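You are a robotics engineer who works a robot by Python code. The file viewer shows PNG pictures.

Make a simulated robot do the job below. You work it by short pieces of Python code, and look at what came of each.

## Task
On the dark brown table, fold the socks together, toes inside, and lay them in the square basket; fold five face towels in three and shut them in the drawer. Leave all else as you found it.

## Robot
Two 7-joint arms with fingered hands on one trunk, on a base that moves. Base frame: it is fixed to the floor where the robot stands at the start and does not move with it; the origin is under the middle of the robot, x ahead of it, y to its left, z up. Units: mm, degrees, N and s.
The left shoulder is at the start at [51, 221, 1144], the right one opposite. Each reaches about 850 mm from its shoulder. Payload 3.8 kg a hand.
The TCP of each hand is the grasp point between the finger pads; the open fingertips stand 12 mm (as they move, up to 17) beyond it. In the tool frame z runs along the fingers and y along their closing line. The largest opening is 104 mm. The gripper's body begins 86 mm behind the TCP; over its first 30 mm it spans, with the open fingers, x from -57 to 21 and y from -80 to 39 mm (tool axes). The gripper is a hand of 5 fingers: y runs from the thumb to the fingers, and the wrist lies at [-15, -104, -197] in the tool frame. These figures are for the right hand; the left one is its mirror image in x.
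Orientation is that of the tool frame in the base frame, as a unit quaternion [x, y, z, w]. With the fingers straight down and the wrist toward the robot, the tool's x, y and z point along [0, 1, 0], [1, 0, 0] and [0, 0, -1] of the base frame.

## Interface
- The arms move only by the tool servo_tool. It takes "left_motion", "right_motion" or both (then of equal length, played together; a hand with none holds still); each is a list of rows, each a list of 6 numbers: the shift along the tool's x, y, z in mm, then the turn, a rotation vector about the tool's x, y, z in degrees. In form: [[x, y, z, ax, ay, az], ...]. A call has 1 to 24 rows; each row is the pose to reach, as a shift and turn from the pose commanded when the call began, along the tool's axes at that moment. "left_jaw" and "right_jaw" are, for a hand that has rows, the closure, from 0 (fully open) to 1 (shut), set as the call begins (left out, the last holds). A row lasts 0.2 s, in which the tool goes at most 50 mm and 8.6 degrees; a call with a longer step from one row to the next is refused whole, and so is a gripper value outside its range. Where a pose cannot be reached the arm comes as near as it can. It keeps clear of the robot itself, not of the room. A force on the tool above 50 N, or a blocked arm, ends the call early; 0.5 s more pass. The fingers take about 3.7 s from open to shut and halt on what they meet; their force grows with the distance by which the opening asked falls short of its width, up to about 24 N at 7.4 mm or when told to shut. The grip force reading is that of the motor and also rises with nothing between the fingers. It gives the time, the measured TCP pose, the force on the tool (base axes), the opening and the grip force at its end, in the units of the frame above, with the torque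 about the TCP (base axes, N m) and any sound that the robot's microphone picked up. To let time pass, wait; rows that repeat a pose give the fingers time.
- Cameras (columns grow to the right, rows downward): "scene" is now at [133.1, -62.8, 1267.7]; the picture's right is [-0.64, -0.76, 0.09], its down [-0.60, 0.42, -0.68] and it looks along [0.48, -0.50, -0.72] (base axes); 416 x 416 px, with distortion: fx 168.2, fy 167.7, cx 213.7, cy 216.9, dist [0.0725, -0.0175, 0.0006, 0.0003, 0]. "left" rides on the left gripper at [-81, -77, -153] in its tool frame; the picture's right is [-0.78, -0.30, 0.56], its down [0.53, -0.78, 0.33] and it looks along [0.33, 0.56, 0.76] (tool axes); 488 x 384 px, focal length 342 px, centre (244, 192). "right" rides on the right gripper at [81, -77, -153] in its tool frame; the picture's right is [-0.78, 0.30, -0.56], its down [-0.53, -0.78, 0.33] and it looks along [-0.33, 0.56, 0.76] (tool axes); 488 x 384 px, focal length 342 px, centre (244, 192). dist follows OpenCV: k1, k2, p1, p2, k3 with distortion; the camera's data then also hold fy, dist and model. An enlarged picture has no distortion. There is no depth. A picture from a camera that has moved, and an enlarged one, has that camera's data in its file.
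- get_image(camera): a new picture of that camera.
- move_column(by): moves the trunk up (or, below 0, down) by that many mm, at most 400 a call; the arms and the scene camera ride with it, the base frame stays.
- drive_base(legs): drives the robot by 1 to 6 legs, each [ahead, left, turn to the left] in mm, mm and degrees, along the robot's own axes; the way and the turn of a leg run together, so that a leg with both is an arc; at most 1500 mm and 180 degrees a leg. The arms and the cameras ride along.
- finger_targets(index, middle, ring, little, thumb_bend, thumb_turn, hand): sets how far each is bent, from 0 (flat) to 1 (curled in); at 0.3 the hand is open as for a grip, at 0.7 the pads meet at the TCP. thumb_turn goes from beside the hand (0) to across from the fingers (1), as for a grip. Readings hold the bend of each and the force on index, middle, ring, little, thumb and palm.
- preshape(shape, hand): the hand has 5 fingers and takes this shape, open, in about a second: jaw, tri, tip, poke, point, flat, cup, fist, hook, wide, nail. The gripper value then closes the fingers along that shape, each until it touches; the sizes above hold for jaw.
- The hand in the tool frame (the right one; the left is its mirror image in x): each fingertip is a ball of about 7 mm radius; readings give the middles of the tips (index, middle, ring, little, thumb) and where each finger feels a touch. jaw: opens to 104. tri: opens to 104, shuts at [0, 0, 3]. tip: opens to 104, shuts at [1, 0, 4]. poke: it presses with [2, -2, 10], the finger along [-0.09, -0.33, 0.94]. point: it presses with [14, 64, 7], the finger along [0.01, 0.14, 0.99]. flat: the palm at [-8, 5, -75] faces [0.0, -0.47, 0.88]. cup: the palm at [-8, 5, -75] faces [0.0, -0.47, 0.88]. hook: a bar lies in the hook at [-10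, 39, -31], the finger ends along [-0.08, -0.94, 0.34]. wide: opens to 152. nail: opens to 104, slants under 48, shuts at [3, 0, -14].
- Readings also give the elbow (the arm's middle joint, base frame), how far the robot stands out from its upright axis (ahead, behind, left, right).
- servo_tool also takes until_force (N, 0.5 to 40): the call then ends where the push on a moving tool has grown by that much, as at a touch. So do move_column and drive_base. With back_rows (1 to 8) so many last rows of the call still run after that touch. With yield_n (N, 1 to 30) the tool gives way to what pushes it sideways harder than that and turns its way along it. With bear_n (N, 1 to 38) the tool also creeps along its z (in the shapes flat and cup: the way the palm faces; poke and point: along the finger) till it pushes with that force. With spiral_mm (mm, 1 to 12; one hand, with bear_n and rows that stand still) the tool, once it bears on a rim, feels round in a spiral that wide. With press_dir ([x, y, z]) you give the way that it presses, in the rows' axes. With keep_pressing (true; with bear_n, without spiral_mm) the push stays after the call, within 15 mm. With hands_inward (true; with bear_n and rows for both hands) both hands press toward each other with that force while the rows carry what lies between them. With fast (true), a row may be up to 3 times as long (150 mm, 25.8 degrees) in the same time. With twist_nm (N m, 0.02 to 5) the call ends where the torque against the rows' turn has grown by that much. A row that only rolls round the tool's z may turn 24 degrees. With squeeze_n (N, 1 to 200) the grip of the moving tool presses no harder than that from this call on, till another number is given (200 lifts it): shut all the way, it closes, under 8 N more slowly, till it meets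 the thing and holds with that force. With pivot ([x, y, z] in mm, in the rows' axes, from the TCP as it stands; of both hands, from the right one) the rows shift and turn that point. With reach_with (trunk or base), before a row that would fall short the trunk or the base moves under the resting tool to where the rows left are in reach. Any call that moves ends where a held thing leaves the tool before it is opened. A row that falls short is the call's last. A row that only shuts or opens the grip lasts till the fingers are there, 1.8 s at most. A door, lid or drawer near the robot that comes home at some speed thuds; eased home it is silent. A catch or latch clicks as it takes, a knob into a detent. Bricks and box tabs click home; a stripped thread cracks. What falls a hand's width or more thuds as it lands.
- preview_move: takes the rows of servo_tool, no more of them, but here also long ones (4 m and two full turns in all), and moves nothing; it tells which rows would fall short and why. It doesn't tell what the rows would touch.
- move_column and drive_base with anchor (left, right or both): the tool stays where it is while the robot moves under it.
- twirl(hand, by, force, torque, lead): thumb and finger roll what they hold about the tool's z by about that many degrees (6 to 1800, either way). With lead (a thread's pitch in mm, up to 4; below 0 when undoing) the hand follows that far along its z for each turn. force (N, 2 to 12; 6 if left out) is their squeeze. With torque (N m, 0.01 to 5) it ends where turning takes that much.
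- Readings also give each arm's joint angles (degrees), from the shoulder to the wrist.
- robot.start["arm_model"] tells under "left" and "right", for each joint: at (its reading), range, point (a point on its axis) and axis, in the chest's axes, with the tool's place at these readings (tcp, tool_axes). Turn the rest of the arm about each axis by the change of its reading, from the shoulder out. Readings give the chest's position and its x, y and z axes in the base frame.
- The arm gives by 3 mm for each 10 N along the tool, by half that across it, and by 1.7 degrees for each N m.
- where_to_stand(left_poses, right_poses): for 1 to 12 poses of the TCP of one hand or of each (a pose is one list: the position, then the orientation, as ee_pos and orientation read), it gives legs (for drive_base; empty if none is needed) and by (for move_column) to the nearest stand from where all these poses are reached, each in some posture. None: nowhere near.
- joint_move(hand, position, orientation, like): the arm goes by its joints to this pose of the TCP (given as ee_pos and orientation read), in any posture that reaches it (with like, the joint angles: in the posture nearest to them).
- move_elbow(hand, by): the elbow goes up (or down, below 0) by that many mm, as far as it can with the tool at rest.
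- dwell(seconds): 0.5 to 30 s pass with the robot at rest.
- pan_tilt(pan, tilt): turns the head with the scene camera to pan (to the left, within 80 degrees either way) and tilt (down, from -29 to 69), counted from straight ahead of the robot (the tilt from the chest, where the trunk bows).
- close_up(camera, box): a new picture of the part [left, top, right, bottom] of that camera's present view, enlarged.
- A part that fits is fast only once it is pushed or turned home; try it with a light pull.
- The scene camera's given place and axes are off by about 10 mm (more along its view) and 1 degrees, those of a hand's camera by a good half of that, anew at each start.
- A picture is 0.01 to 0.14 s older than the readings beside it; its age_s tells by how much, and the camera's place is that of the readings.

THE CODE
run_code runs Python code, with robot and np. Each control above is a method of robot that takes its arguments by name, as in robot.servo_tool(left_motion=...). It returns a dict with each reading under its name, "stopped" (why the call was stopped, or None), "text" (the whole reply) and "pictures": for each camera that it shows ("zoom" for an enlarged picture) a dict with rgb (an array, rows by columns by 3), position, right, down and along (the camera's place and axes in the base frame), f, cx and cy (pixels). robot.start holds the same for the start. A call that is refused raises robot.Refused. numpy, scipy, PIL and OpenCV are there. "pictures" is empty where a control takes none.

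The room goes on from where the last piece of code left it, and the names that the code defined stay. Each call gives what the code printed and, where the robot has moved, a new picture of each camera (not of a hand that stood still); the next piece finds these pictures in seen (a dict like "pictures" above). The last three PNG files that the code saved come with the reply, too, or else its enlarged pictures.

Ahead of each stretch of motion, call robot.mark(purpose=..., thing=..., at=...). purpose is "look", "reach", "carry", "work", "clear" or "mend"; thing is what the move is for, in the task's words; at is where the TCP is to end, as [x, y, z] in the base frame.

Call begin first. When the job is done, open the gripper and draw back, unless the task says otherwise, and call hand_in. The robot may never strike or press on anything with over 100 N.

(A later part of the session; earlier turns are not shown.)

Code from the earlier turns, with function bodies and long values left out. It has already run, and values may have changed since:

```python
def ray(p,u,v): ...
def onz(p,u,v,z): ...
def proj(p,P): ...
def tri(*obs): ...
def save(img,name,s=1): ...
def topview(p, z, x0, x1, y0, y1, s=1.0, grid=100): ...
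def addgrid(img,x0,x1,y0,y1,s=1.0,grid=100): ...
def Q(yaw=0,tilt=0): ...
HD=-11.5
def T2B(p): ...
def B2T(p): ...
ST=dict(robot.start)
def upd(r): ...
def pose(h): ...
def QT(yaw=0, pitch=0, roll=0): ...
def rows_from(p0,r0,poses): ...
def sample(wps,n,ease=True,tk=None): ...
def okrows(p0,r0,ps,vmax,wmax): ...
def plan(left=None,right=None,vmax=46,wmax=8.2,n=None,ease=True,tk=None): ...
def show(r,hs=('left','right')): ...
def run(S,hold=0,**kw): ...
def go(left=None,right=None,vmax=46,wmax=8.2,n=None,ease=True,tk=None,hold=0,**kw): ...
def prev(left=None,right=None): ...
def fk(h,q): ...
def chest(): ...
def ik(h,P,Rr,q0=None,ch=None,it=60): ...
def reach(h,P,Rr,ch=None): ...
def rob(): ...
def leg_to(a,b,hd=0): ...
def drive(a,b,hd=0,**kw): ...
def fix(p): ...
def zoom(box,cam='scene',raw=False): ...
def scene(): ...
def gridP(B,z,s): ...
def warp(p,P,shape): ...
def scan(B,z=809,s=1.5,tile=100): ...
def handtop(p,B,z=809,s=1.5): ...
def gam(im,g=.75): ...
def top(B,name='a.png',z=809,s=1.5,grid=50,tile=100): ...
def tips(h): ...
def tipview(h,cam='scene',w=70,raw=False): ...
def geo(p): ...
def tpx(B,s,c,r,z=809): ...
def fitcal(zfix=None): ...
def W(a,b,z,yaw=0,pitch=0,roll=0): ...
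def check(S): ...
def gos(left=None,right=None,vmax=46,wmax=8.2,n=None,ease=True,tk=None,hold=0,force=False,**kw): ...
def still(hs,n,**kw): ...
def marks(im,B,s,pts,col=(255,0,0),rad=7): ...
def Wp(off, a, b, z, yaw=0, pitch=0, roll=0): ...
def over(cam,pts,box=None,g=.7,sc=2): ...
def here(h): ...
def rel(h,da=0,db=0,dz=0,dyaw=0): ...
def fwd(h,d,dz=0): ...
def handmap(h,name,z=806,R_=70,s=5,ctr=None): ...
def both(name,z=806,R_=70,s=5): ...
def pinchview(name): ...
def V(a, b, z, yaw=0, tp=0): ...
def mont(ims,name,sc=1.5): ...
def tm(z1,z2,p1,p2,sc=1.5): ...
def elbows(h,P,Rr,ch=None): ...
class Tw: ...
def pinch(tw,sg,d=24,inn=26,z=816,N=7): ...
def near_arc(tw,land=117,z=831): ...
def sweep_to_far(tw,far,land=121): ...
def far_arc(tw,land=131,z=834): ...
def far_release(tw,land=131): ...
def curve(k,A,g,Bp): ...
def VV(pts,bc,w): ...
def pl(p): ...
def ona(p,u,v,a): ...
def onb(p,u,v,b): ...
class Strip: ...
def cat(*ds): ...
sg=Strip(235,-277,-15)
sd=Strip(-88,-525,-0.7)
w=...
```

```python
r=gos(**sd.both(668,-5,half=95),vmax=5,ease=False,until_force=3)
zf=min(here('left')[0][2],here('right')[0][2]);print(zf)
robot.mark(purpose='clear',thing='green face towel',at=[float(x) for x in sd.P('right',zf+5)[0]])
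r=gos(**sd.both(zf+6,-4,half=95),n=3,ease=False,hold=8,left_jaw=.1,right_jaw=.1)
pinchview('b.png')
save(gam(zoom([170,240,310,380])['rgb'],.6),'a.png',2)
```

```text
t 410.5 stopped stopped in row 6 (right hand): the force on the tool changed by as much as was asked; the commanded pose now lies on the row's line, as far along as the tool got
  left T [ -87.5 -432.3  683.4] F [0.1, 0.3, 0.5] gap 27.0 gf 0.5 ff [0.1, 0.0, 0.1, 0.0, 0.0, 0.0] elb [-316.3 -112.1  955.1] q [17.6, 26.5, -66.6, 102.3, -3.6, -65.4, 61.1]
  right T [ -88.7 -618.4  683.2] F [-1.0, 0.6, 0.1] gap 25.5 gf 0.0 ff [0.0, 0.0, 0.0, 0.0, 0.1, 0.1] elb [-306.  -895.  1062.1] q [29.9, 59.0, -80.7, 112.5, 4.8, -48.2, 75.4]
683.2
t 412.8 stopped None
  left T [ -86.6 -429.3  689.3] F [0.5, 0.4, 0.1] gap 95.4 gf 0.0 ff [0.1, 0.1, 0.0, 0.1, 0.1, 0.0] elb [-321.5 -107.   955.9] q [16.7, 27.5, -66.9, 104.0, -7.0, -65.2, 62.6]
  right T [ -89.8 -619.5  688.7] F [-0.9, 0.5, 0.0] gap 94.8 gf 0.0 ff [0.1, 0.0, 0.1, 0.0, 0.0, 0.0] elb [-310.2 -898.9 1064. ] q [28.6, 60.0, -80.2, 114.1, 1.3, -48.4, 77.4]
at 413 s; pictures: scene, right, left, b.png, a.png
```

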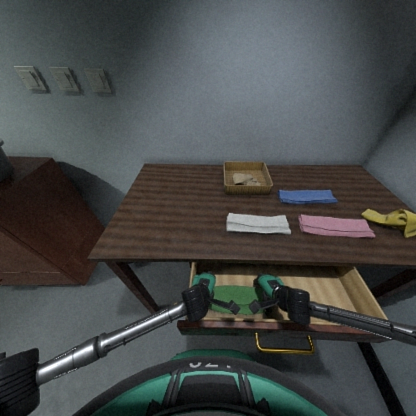

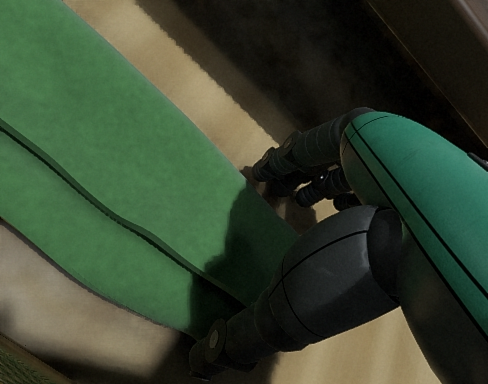

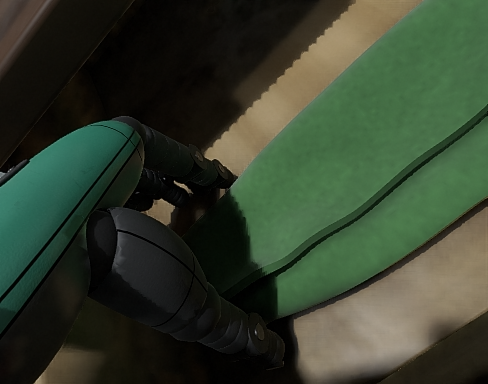

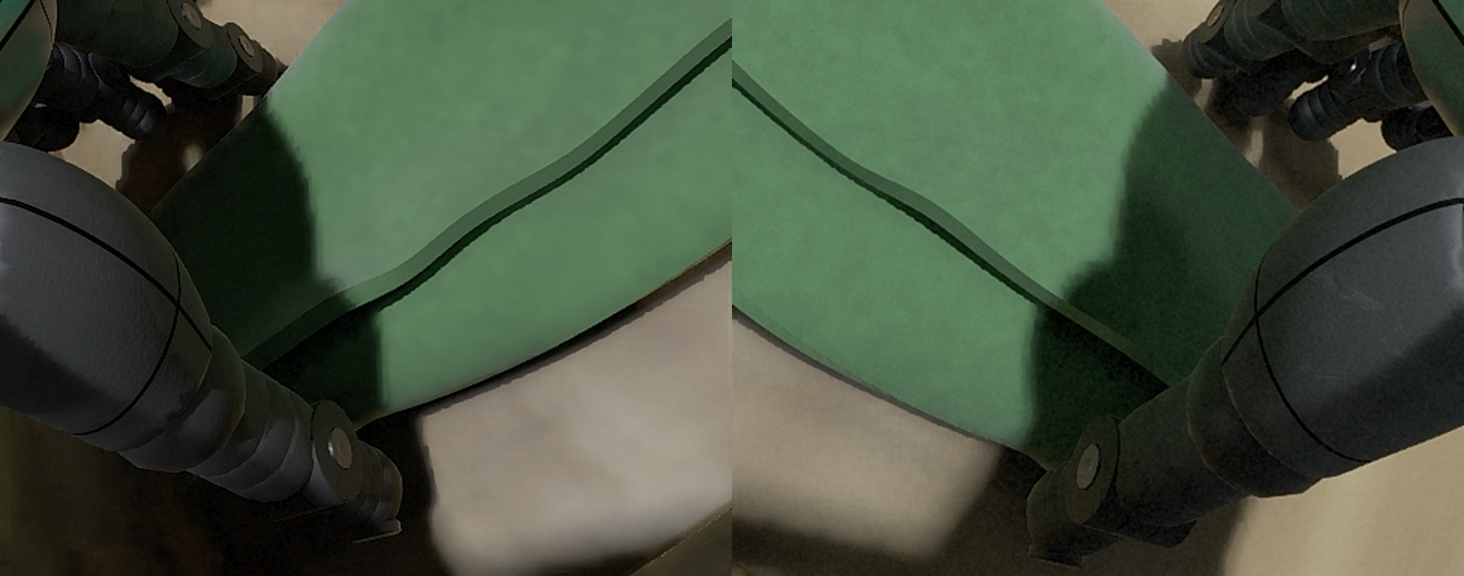

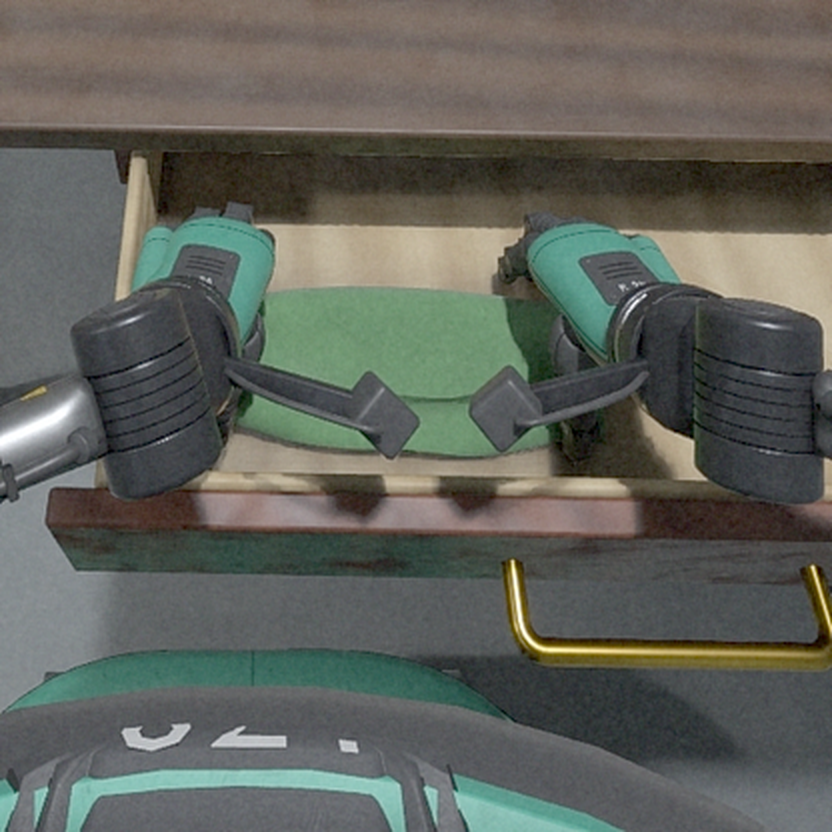

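```python
sw=Strip(167,-628,-2.7)
robot.mark(purpose='reach',thing='white face towel',at=[float(x) for x in sw.P('right',848)[0]])
w=cat(Strip(-94,-526,-.7).both(760,-4,half=95),Strip(-85,-535,-1).both(845,-4,half=95),Strip(30,-590,-2).both(875,-2),sw.both(848))
r=gos(**w,vmax=40,left_jaw=0,right_jaw=0)
both('b.png',810,90,4)
top((-200,0,-700,-340),'a.png',682,2.6,50,100);
```

```text
t 416.8 stopped None
  left T [ 172.6 -534.6  847.4] F [0.2, 0.5, 0.0] gap 102.4 gf 0.1 ff [0.0, 0.1, 0.1, 0.1, 0.0, 0.0] elb [-152.8 -258.5 1050.9] q [55.9, -3.3, -59.7, 59.1, 17.2, -64.0, 42.5]
  right T [ 162.2 -718.6  850.3] F [-0.8, 0.6, 0.2] gap 98.3 gf 0.1 ff [0.1, 0.0, 0.0, 0.0, 0.1, 0.1] elb [-232.2 -886.1 1111.9] q [55.6, 55.7, -66.2, 88.2, 51.0, -46.8, 31.0]
at 417 s; pictures: scene, right, left, b.png, a.png
```

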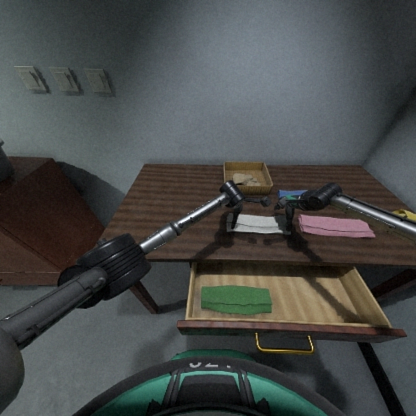

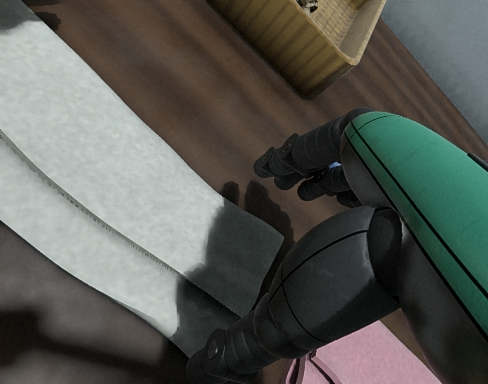

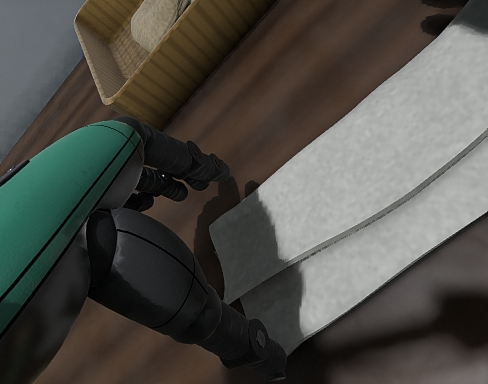

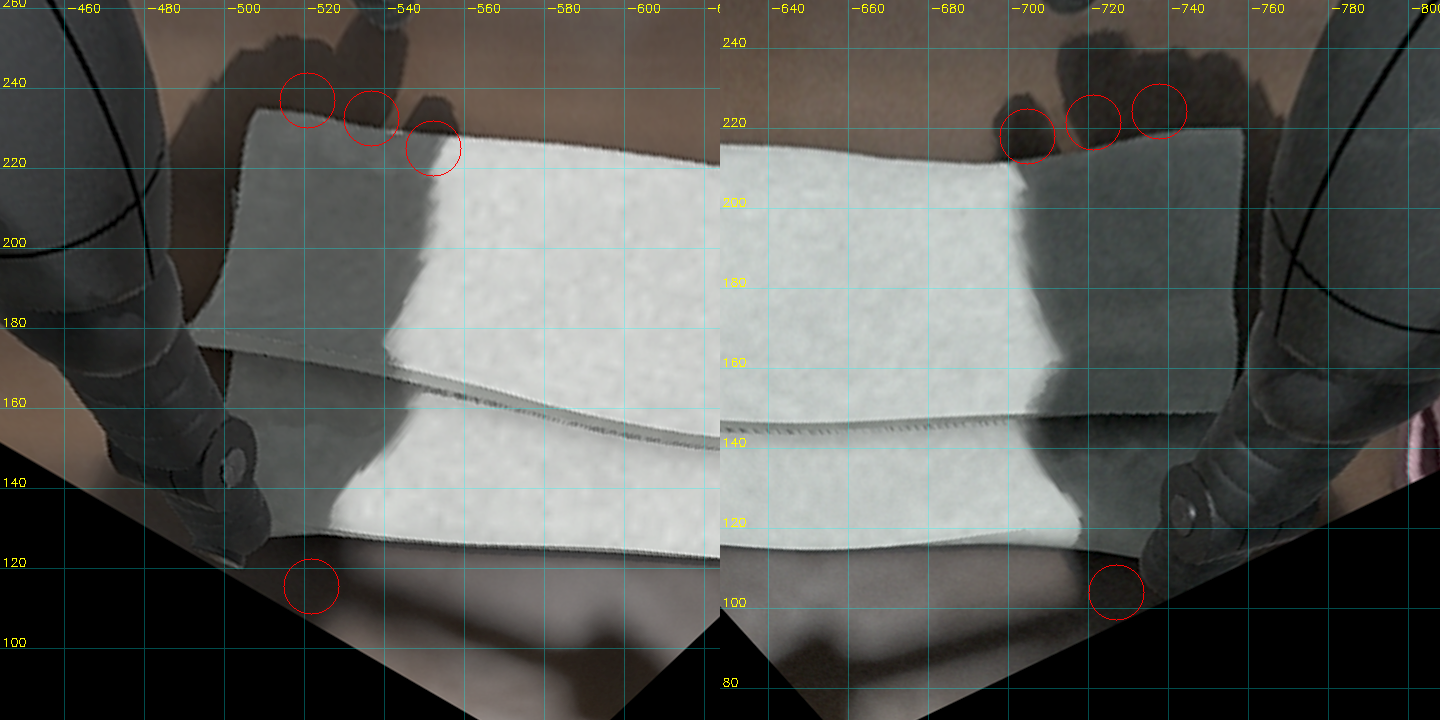

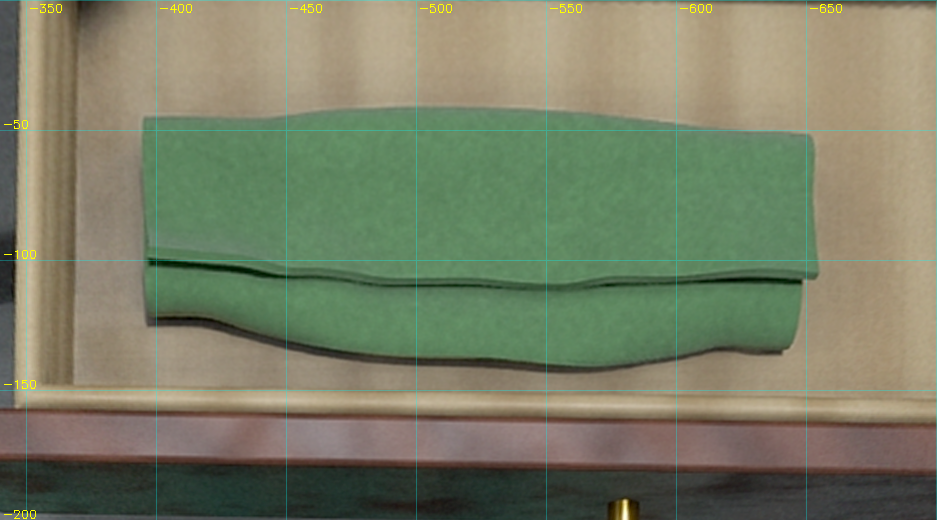

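```python
def grab(st,dl,dr,jaw=.55):
    gos(left=[st.P('left',832,da=dl),st.P('left',814,da=dl)],right=[st.P('right',832,da=dr),st.P('right',814,da=dr)],vmax=14)
    return still(['left','right'],12,bear_n=2.5,left_jaw=jaw,right_jaw=jaw)
grab(sw,9,3)
pinchview('b.png')
save(gam(zoom([205,175,315,255])['rgb'],.6),'a.png',2)
```

```text
t 418.2 stopped None
  left T [ 180.  -537.2  814.7] F [0.0, 0.4, 0.5] gap 102.4 gf 0.0 ff [0.1, 0.0, 0.1, 0.0, 0.1, 0.1] elb [-145.8 -267.4 1063. ] q [59.5, -4.5, -68.3, 50.4, 22.6, -56.6, 46.4]
  right T [ 166.5 -720.3  813.6] F [-0.8, 0.6, 0.3] gap 98.3 gf 0.0 ff [0.0, 0.0, 0.0, 0.1, 0.0, 0.0] elb [-226.5 -874.6 1096.9] q [53.7, 52.4, -67.3, 82.7, 49.2, -43.3, 31.0]
t 423.3 stopped None
  left T [ 178.9 -536.8  812. ] F [0.5, 0.4, 2.8] gap 19.4 gf 0.2 ff [0.1, 0.0, 0.0, 0.1, 2.6, 0.0] elb [-146.6 -268.4 1063.1] q [59.4, -4.7, -68.1, 49.7, 23.0, -56.1, 45.6]
  right T [ 165.6 -720.2  811.6] F [-0.9, 0.6, 2.3] gap 22.9 gf 0.5 ff [0.5, 0.4, 0.0, 0.0, 1.0, 0.0] elb [-227.6 -873.6 1096. ] q [53.5, 52.3, -67.2, 82.5, 49.0, -43.1, 31.0]
at 423 s; pictures: scene, right, left, b.png, a.png
```

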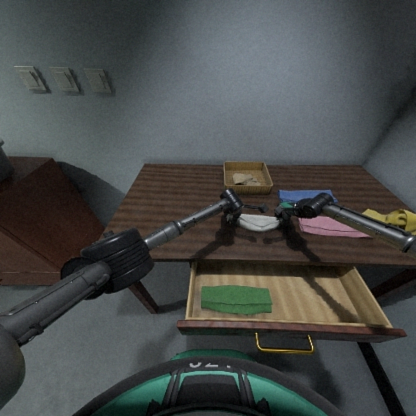

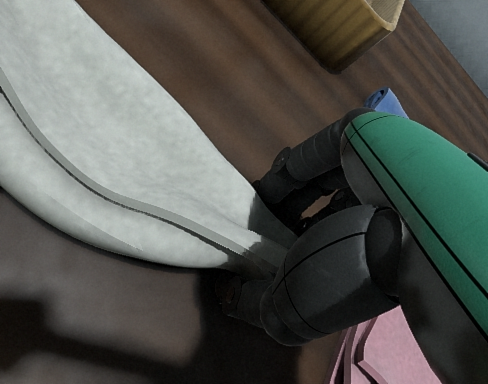

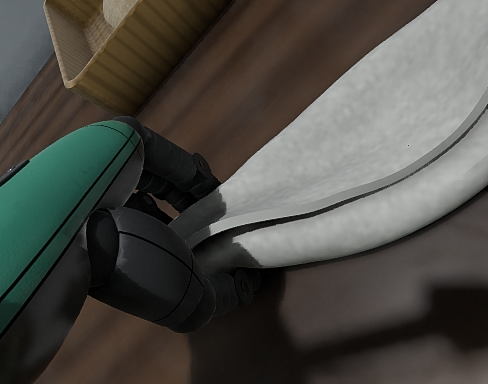

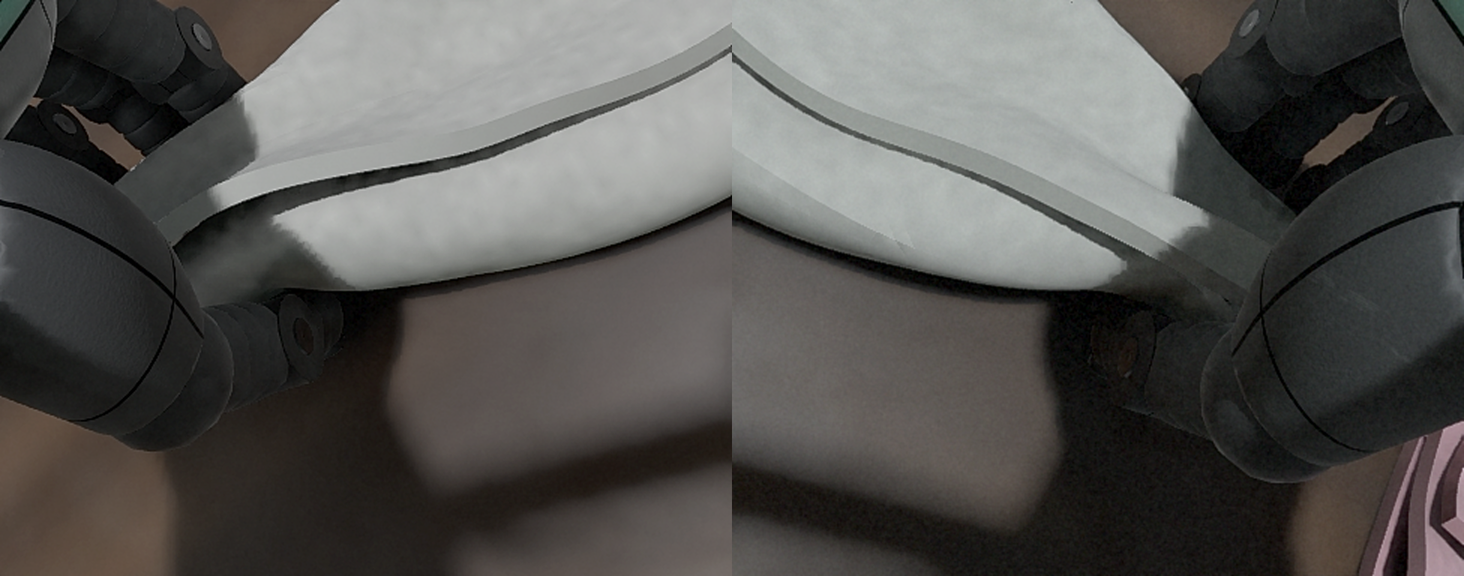

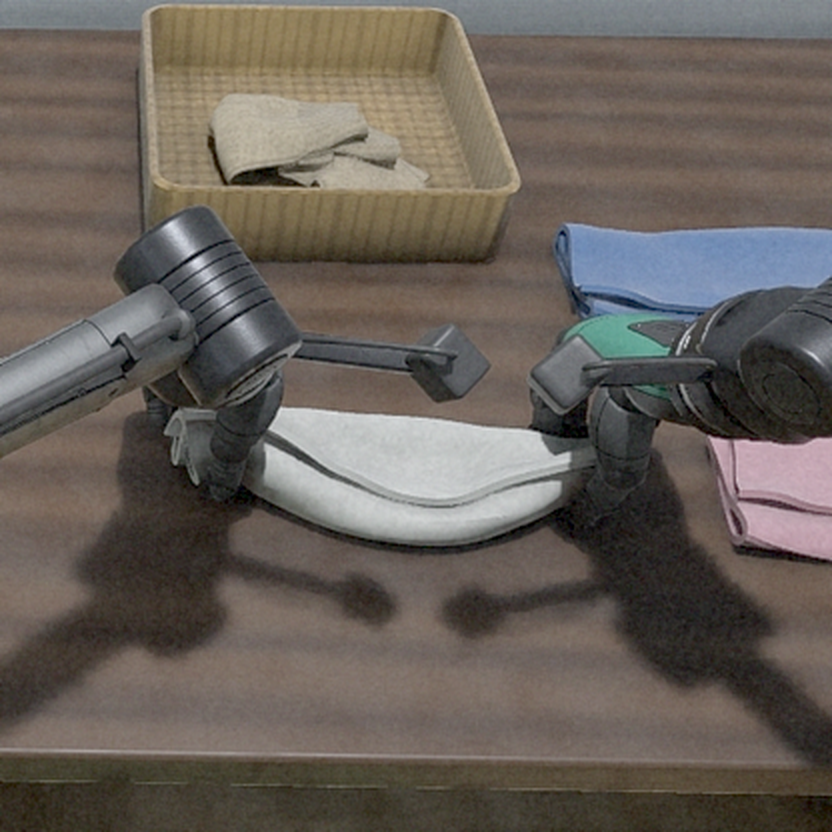

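```python
sd=Strip(-89,-525,-0.7)
robot.mark(purpose='carry',thing='white face towel into the drawer',at=[float(x) for x in sd.P('right',702)[0]])
w=cat(Strip(168,-627,-4).both(845,0),Strip(110,-605,-3).both(876,-2),Strip(-15,-555,-2).both(876,-6),Strip(-84,-527,-1).both(822,-8),sd.both(755,-7,half=93),sd.both(704,-5,half=95))
r=gos(**w,vmax=28,wmax=5)
pinchview('b.png')
save(gam(zoom([170,240,310,380])['rgb'],.6),'a.png',2)
```

```text
t 428.7 stopped None
  left T [ -87.2 -430.2  702.1] F [0.3, 0.2, 0.2] gap 19.4 gf 0.1 ff [0.0, 0.0, 0.0, 0.1, 0.1, 0.1] elb [-264.8  -90.6  986. ] q [32.0, 31.4, -81.8, 106.3, 1.7, -68.1, 73.7]
  right T [ -90.1 -620.   702.2] F [-0.8, 0.8, 0.3] gap 22.6 gf 0.3 ff [0.0, 0.0, 0.1, 0.0, 0.1, 0.0] elb [-312.8 -902.3 1069.1] q [28.4, 61.3, -78.1, 116.7, 4.6, -50.0, 74.5]
at 429 s; pictures: scene, right, left, b.png, a.png
```

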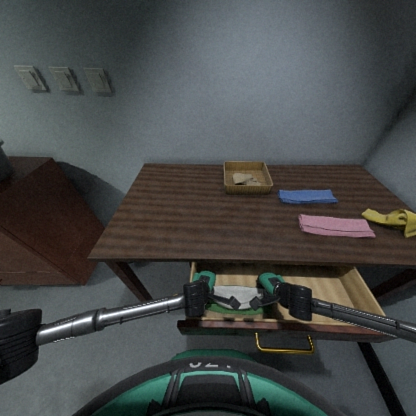

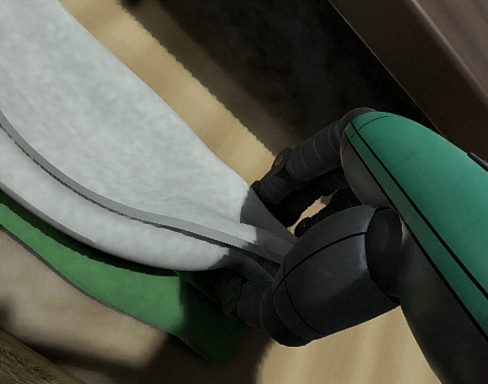

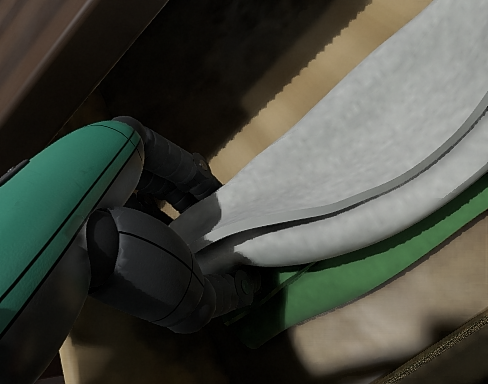

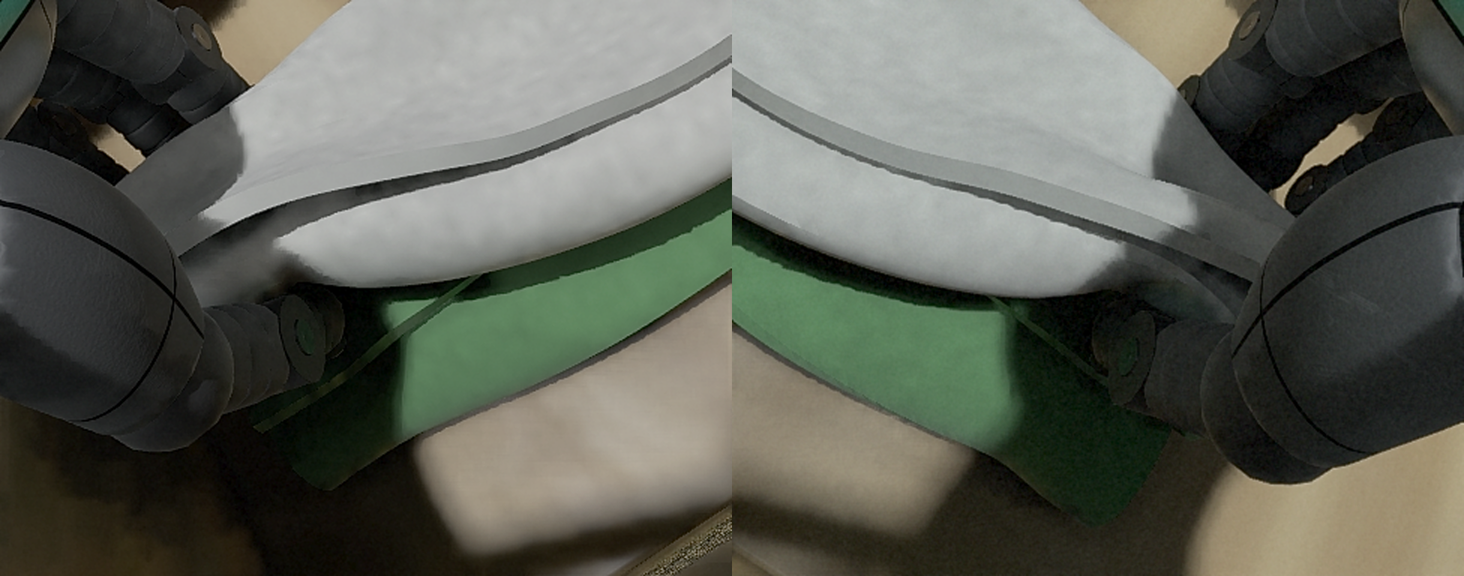

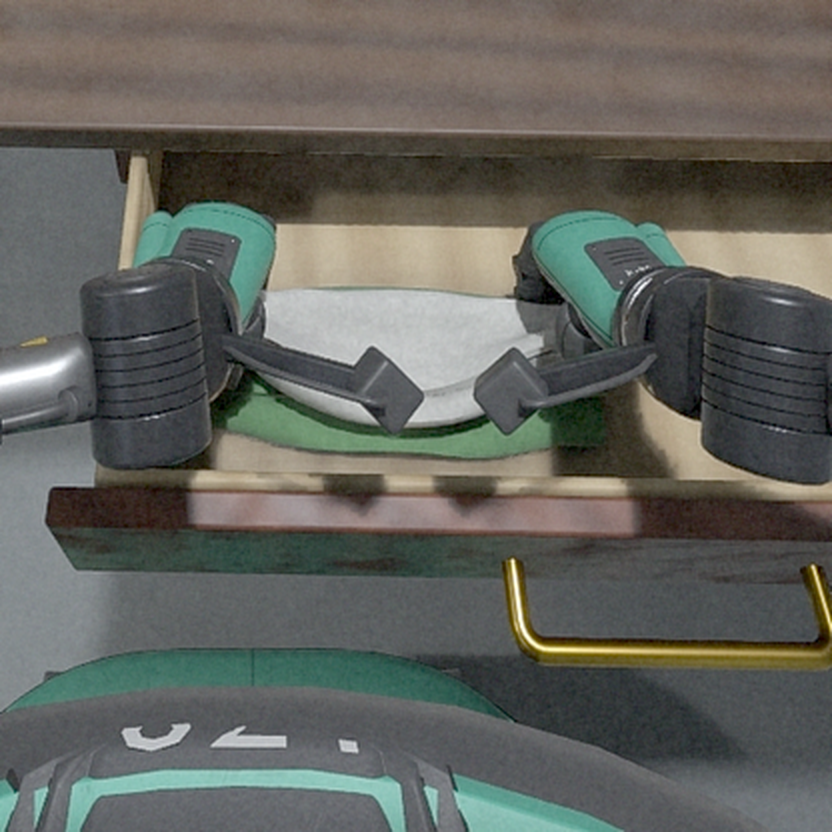

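```python
robot.mark(purpose='clear',thing='white face towel',at=[float(x) for x in Strip(-85,-535,-1).P('right',880)[0]])
r=gos(**sd.both(707,-4,half=95),n=3,ease=False,hold=8,left_jaw=.08,right_jaw=.08)
pinchview('b.png')
w=cat(Strip(-94,-526,-.7).both(770,-4,half=95),Strip(-85,-530,-1).both(850,-4,half=95),Strip(10,-540,-2).both(885,0,half=95))
r=gos(**w,vmax=36,left_jaw=0,right_jaw=0)
save(gam(zoom([170,240,310,380])['rgb'],.6),'a.png',2)
top((60,440,-1340,-720),'c.png',812,2,50,100);
```

```text
t 431.0 stopped None
  left T [ -87.7 -430.   706.3] F [0.3, 0.5, 0.1] gap 94.0 gf 0.0 ff [0.0, 0.0, 0.0, 0.0, 0.0, 0.0] elb [-266.3  -87.7  986.1] q [31.7, 31.9, -82.0, 107.4, 0.0, -68.4, 74.0]
  right T [ -89.7 -620.4  707.7] F [-1.0, 0.7, 0.1] gap 95.7 gf 0.1 ff [0.0, 0.0, 0.1, 0.0, 0.0, 0.0] elb [-315.4 -903.9 1071. ] q [27.8, 62.0, -77.8, 117.9, 2.8, -50.4, 75.6]
t 433.6 stopped None
  left T [  13.6 -444.3  886.1] F [0.1, 0.3, 0.2] gap 103.8 gf 0.1 ff [0.1, 0.1, 0.0, 0.1, 0.1, 0.1] elb [-196.9 -102.2 1032. ] q [48.1, 28.4, -68.4, 115.0, 19.7, -84.0, 60.5]
  right T [   6.6 -634.2  885.4] F [-0.8, 0.6, -0.1] gap 101.8 gf 0.0 ff [0.1, 0.1, 0.0, 0.1, 0.0, 0.0] elb [-290.3 -923.3 1133. ] q [47.0, 69.3, -66.3, 128.7, 33.3, -61.6, 59.6]
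at 434 s; pictures: scene, right, left, b.png, a.png, c.png
```

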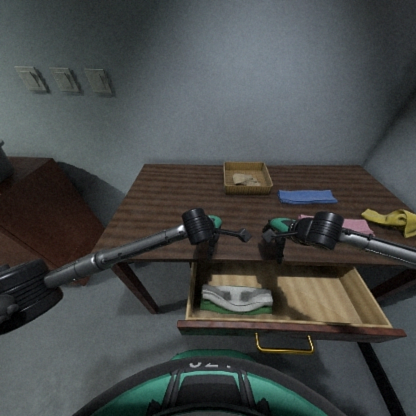

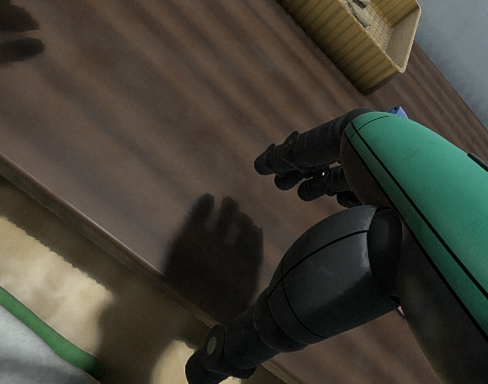

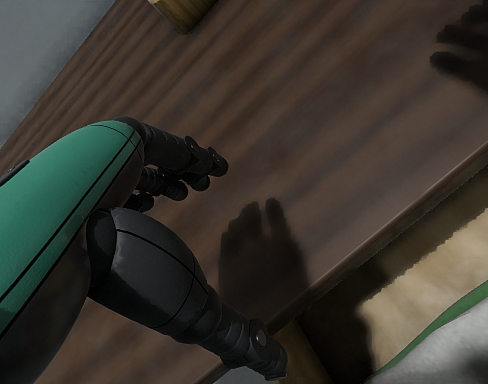

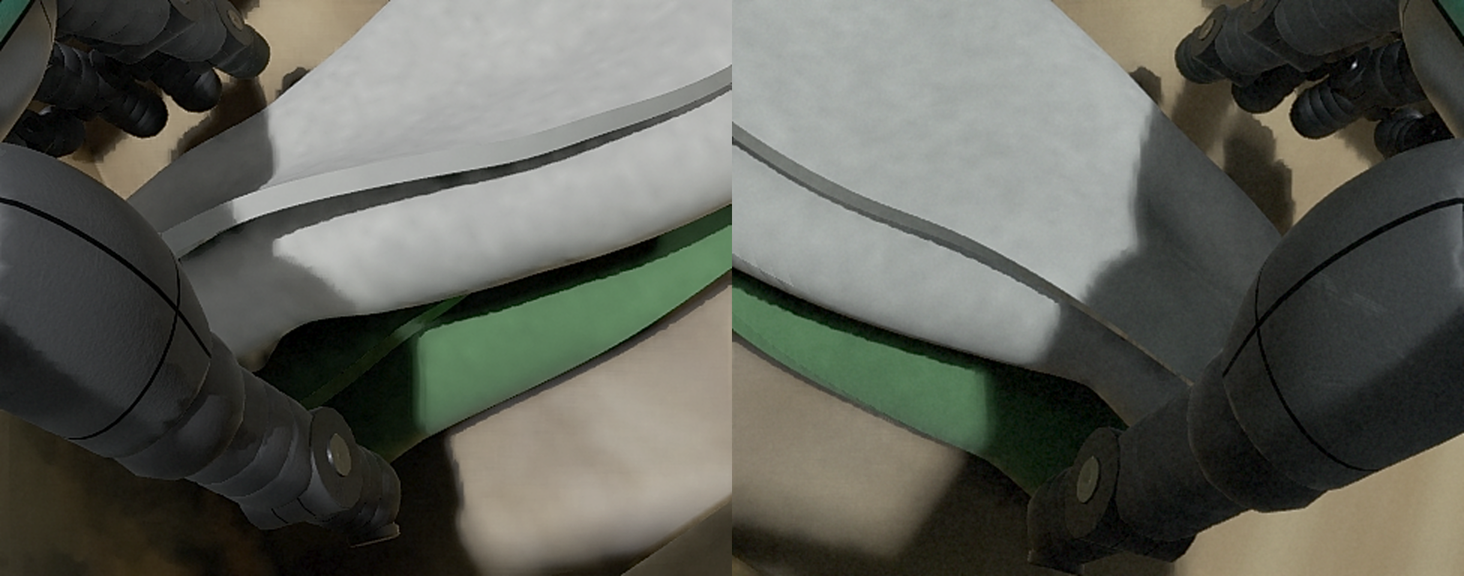

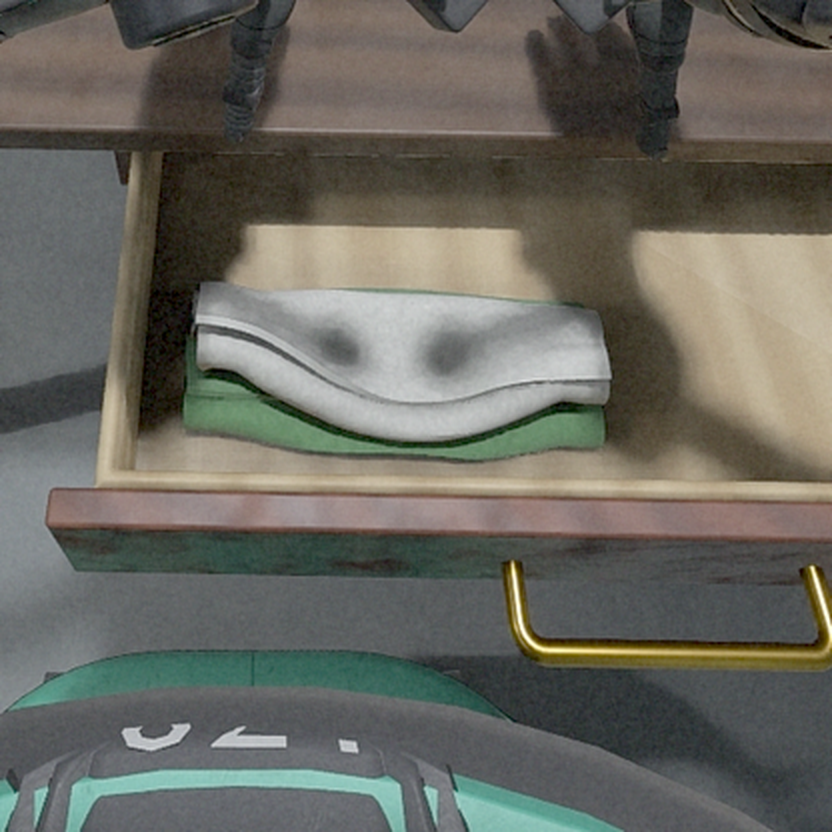

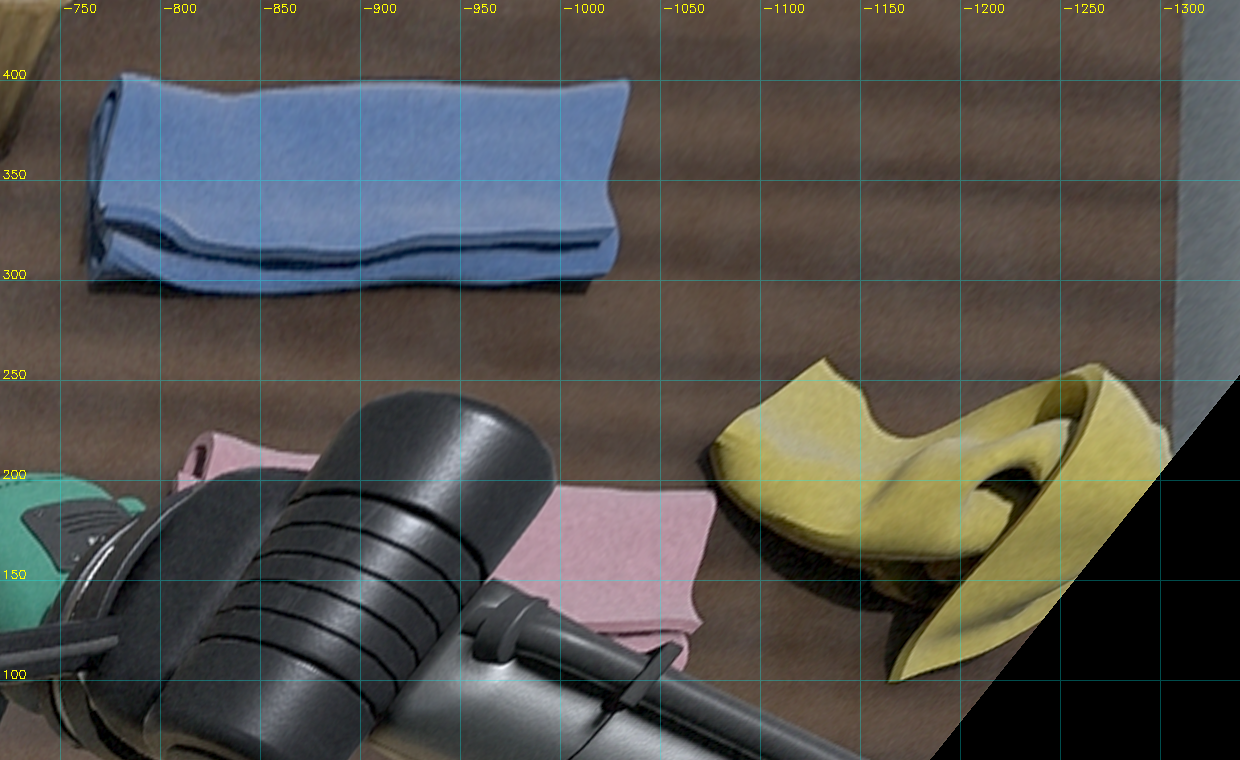

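```python
save(gam(zoom([192,275,242,325])['rgb'],.6),'a.png',2)
save(gam(zoom([235,275,285,325])['rgb'],.6),'b.png',2)
top((-170,0,-690,-350),'c.png',700,3.2,20,70);
```

```text
at 434 s; pictures: a.png, b.png, c.png
```

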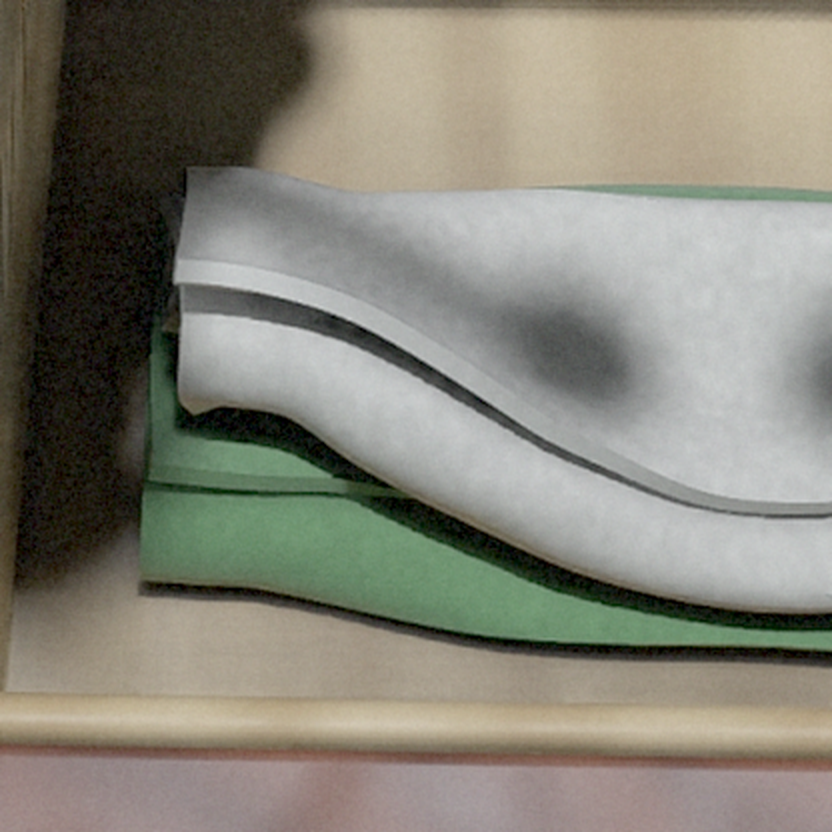

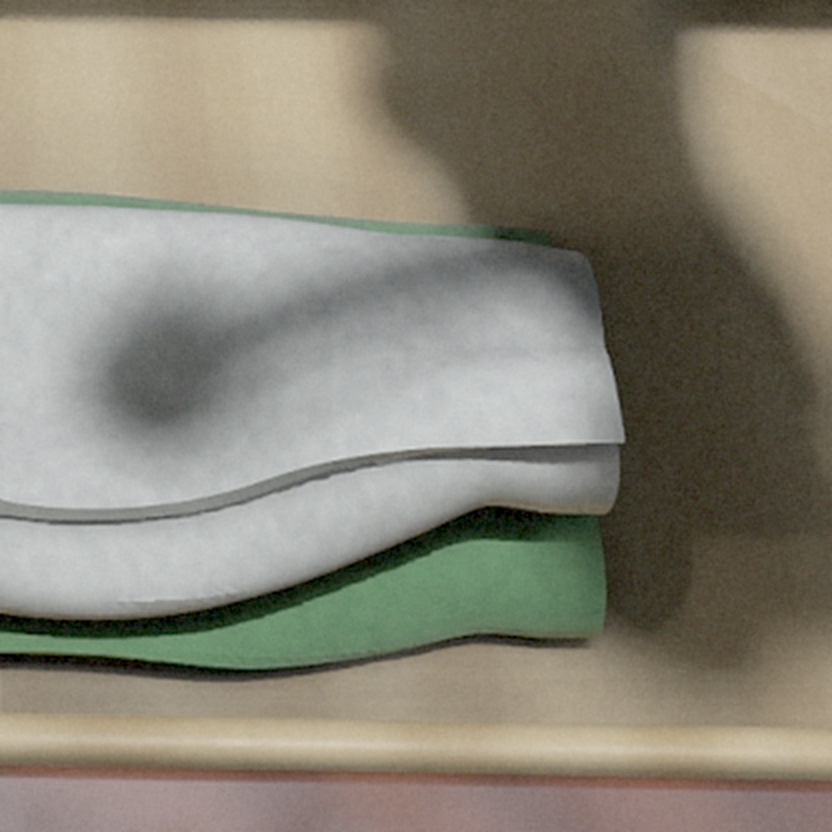

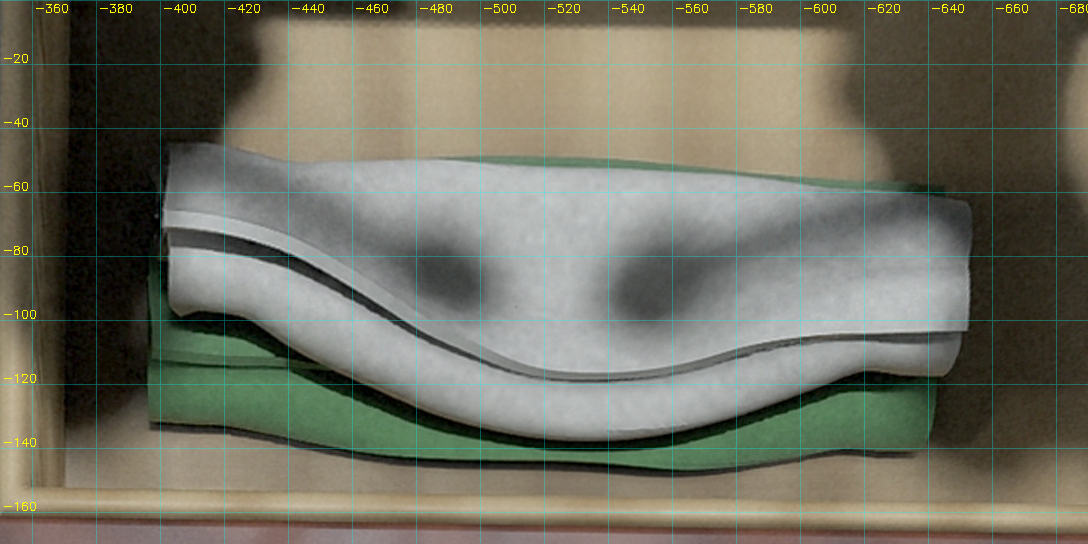

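```python
s2=Strip(-82,-525,-4)
robot.mark(purpose='mend',thing='white face towel, take it up again',at=[float(x) for x in s2.P('right',703)[0]])
w=cat(Strip(-70,-530,-2).both(862,-3,half=95),Strip(-88,-526,-3).both(790,-5,half=95),s2.both(740,-4,half=95),s2.both(703,-3,half=95))
r=gos(**w,vmax=32,left_jaw=.2,right_jaw=.2)
r=still(['left','right'],10,left_jaw=.62,right_jaw=.62)
r=gos(left=[rel('left',0,0,40)],right=[rel('right',0,0,40)],vmax=12)
pinchview('b.png')
save(gam(zoom([170,240,310,380])['rgb'],.6),'a.png',2)
```

```text
t 436.4 stopped None
  left T [ -75.4 -430.9  702.3] F [0.2, 0.6, 0.2] gap 80.3 gf 0.1 ff [0.0, 0.1, 0.1, 0.0, 0.0, 0.1] elb [-262.   -88.8  988.1] q [32.8, 31.8, -82.0, 105.3, 1.0, -64.7, 71.3]
  right T [ -88.2 -619.7  702.1] F [-0.9, 0.8, 0.2] gap 82.6 gf 0.0 ff [0.0, 0.0, 0.0, 0.0, 0.0, 0.0] elb [-315.  -900.8 1065.1] q [27.0, 60.6, -78.1, 116.9, -0.4, -52.2, 80.2]
t 439.8 stopped None
  left T [ -75.3 -430.8  702.4] F [0.4, 0.6, 0.4] gap 21.8 gf 0.4 ff [0.0, 0.0, 0.1, 0.1, 0.0, 0.1] elb [-261.9  -87.9  987.7] q [32.8, 31.9, -82.0, 105.4, 1.0, -64.7, 71.3]
  right T [ -88.1 -620.   702.3] F [-0.8, 0.7, 0.4] gap 18.3 gf 0.1 ff [0.0, 0.0, 0.1, 0.1, 0.1, 0.0] elb [-315.  -900.8 1065.1] q [27.0, 60.6, -78.1, 117.0, -0.4, -52.2, 80.2]
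t 441.1 stopped None
  left T [ -75.3 -430.8  742.7] F [0.0, 0.3, 0.3] gap 21.8 gf 0.7 ff [0.0, 0.0, 0.1, 0.0, 0.1, 0.1] elb [-257.5  -79.8  996.1] q [34.1, 33.7, -79.9, 112.5, 4.0, -70.3, 69.1]
  right T [ -88.4 -620.1  742. ] F [-0.8, 0.8, -0.2] gap 18.6 gf 0.4 ff [0.1, 0.0, 0.0, 0.0, 0.0, 0.1] elb [-317.  -911.4 1083.2] q [28.6, 64.7, -76.2, 124.3, 4.0, -55.9, 77.9]
at 441 s; pictures: scene, right, left, b.png, a.png
```

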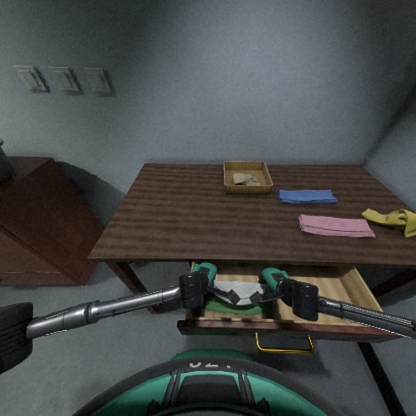

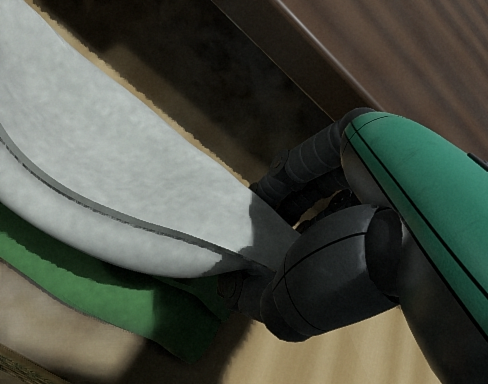

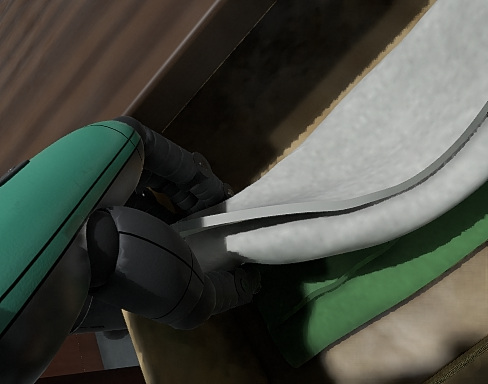

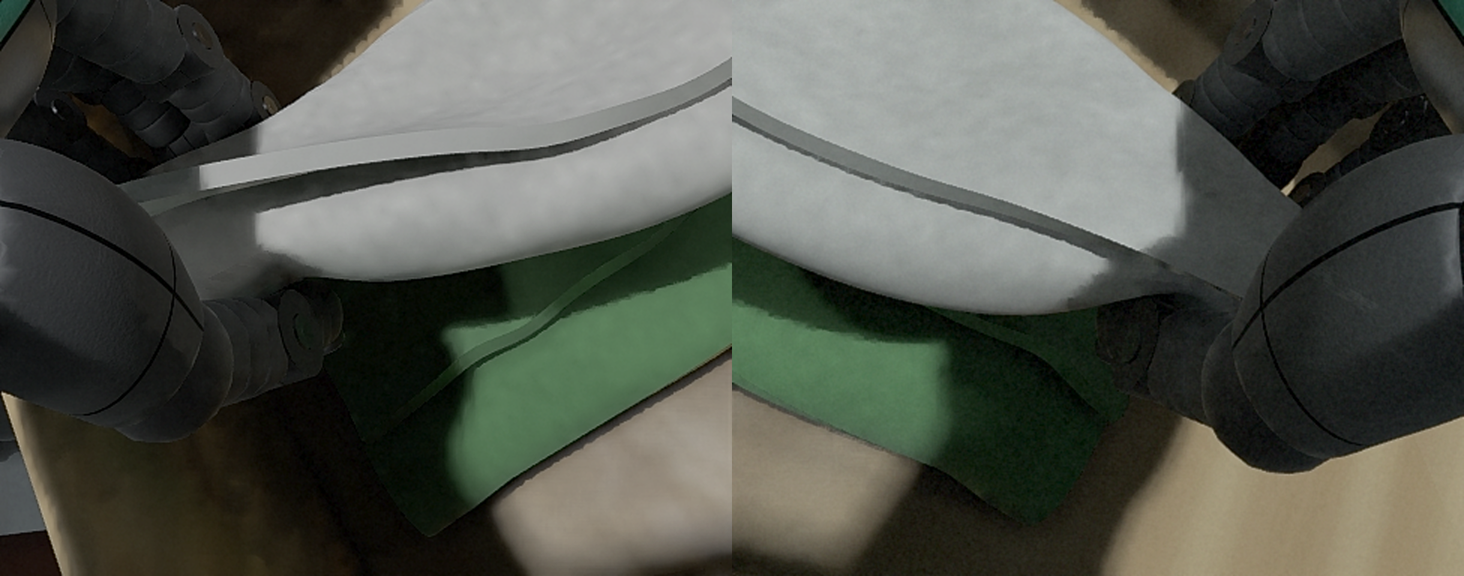

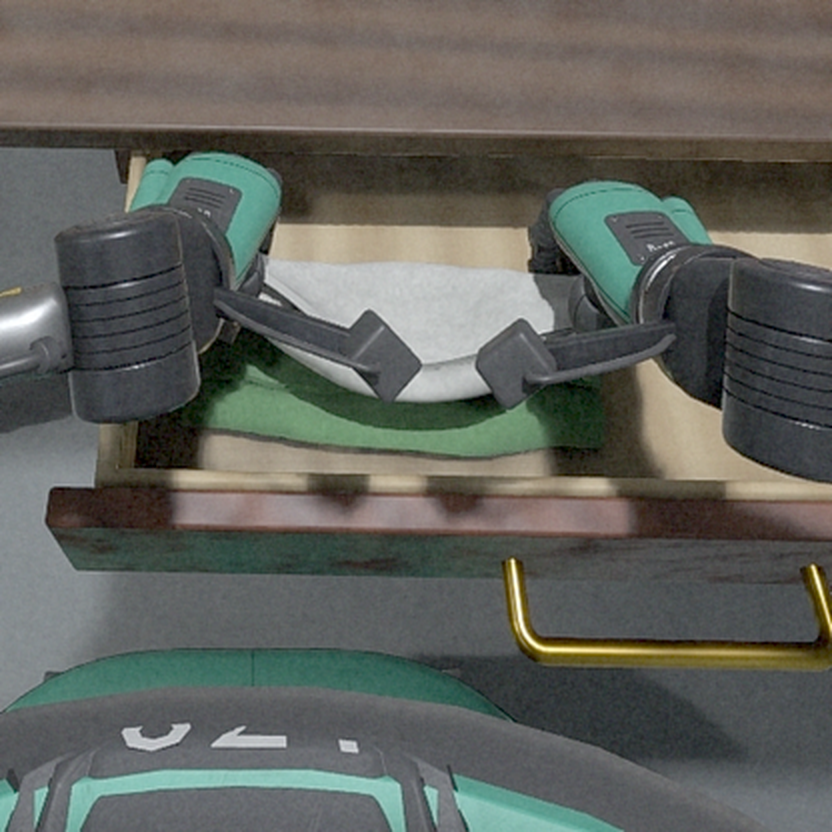

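```python
robot.mark(purpose='mend',thing='white face towel, to the bare right half of the drawer',at=[float(x) for x in T2B([-92,-890,690])])
r=gos(**Strip(-80,-525,-1).both(812,-5,half=95),vmax=20)
r=upd(robot.drive_base(legs=[[-24,-50,0],[-2,-222,-1.0]]));show(r);print(B2T(rob()[0]),rob()[1]-HD)
s=scene(); save(gam(s['rgb'],.6),'a.png',2.4)
```

```text
t 442.9 stopped None
  left T [ -78.3 -429.5  811. ] F [0.2, 0.3, -0.1] gap 21.8 gf 0.5 ff [0.1, 0.0, 0.0, 0.0, 0.0, 0.0] elb [-243.6  -77.2 1006.9] q [37.5, 34.3, -75.6, 122.2, 11.1, -82.5, 68.6]
  right T [ -81.7 -620.1  812.6] F [-0.7, 0.9, -0.3] gap 18.0 gf 0.3 ff [0.0, 0.1, 0.1, 0.0, 0.0, 0.0] elb [-315.7 -927.5 1117.9] q [34.8, 71.0, -72.0, 133.9, 19.0, -59.5, 68.6]
t 446.1 stopped None
  left T [-105.1 -706.6  811.8] F [0.1, 0.2, 0.1] gap 21.8 gf 0.5 ff [0.0, 0.1, 0.1, 0.0, 0.1, 0.0] elb [-265.7 -350.9 1007. ] q [37.5, 34.3, -75.6, 122.3, 11.1, -82.6, 68.6]
  right T [-110.9 -896.4  812.1] F [-0.8, 0.6, 0.0] gap 17.1 gf 0.5 ff [0.0, 0.0, 0.0, 0.0, 0.0, 0.1] elb [ -349.2 -1199.6  1118. ] q [34.8, 71.0, -72.0, 133.8, 19.0, -59.5, 68.6]
[-445.6 -710.2    0. ] -0.40000000000000036
at 446 s; pictures: scene, right, left, a.png
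```

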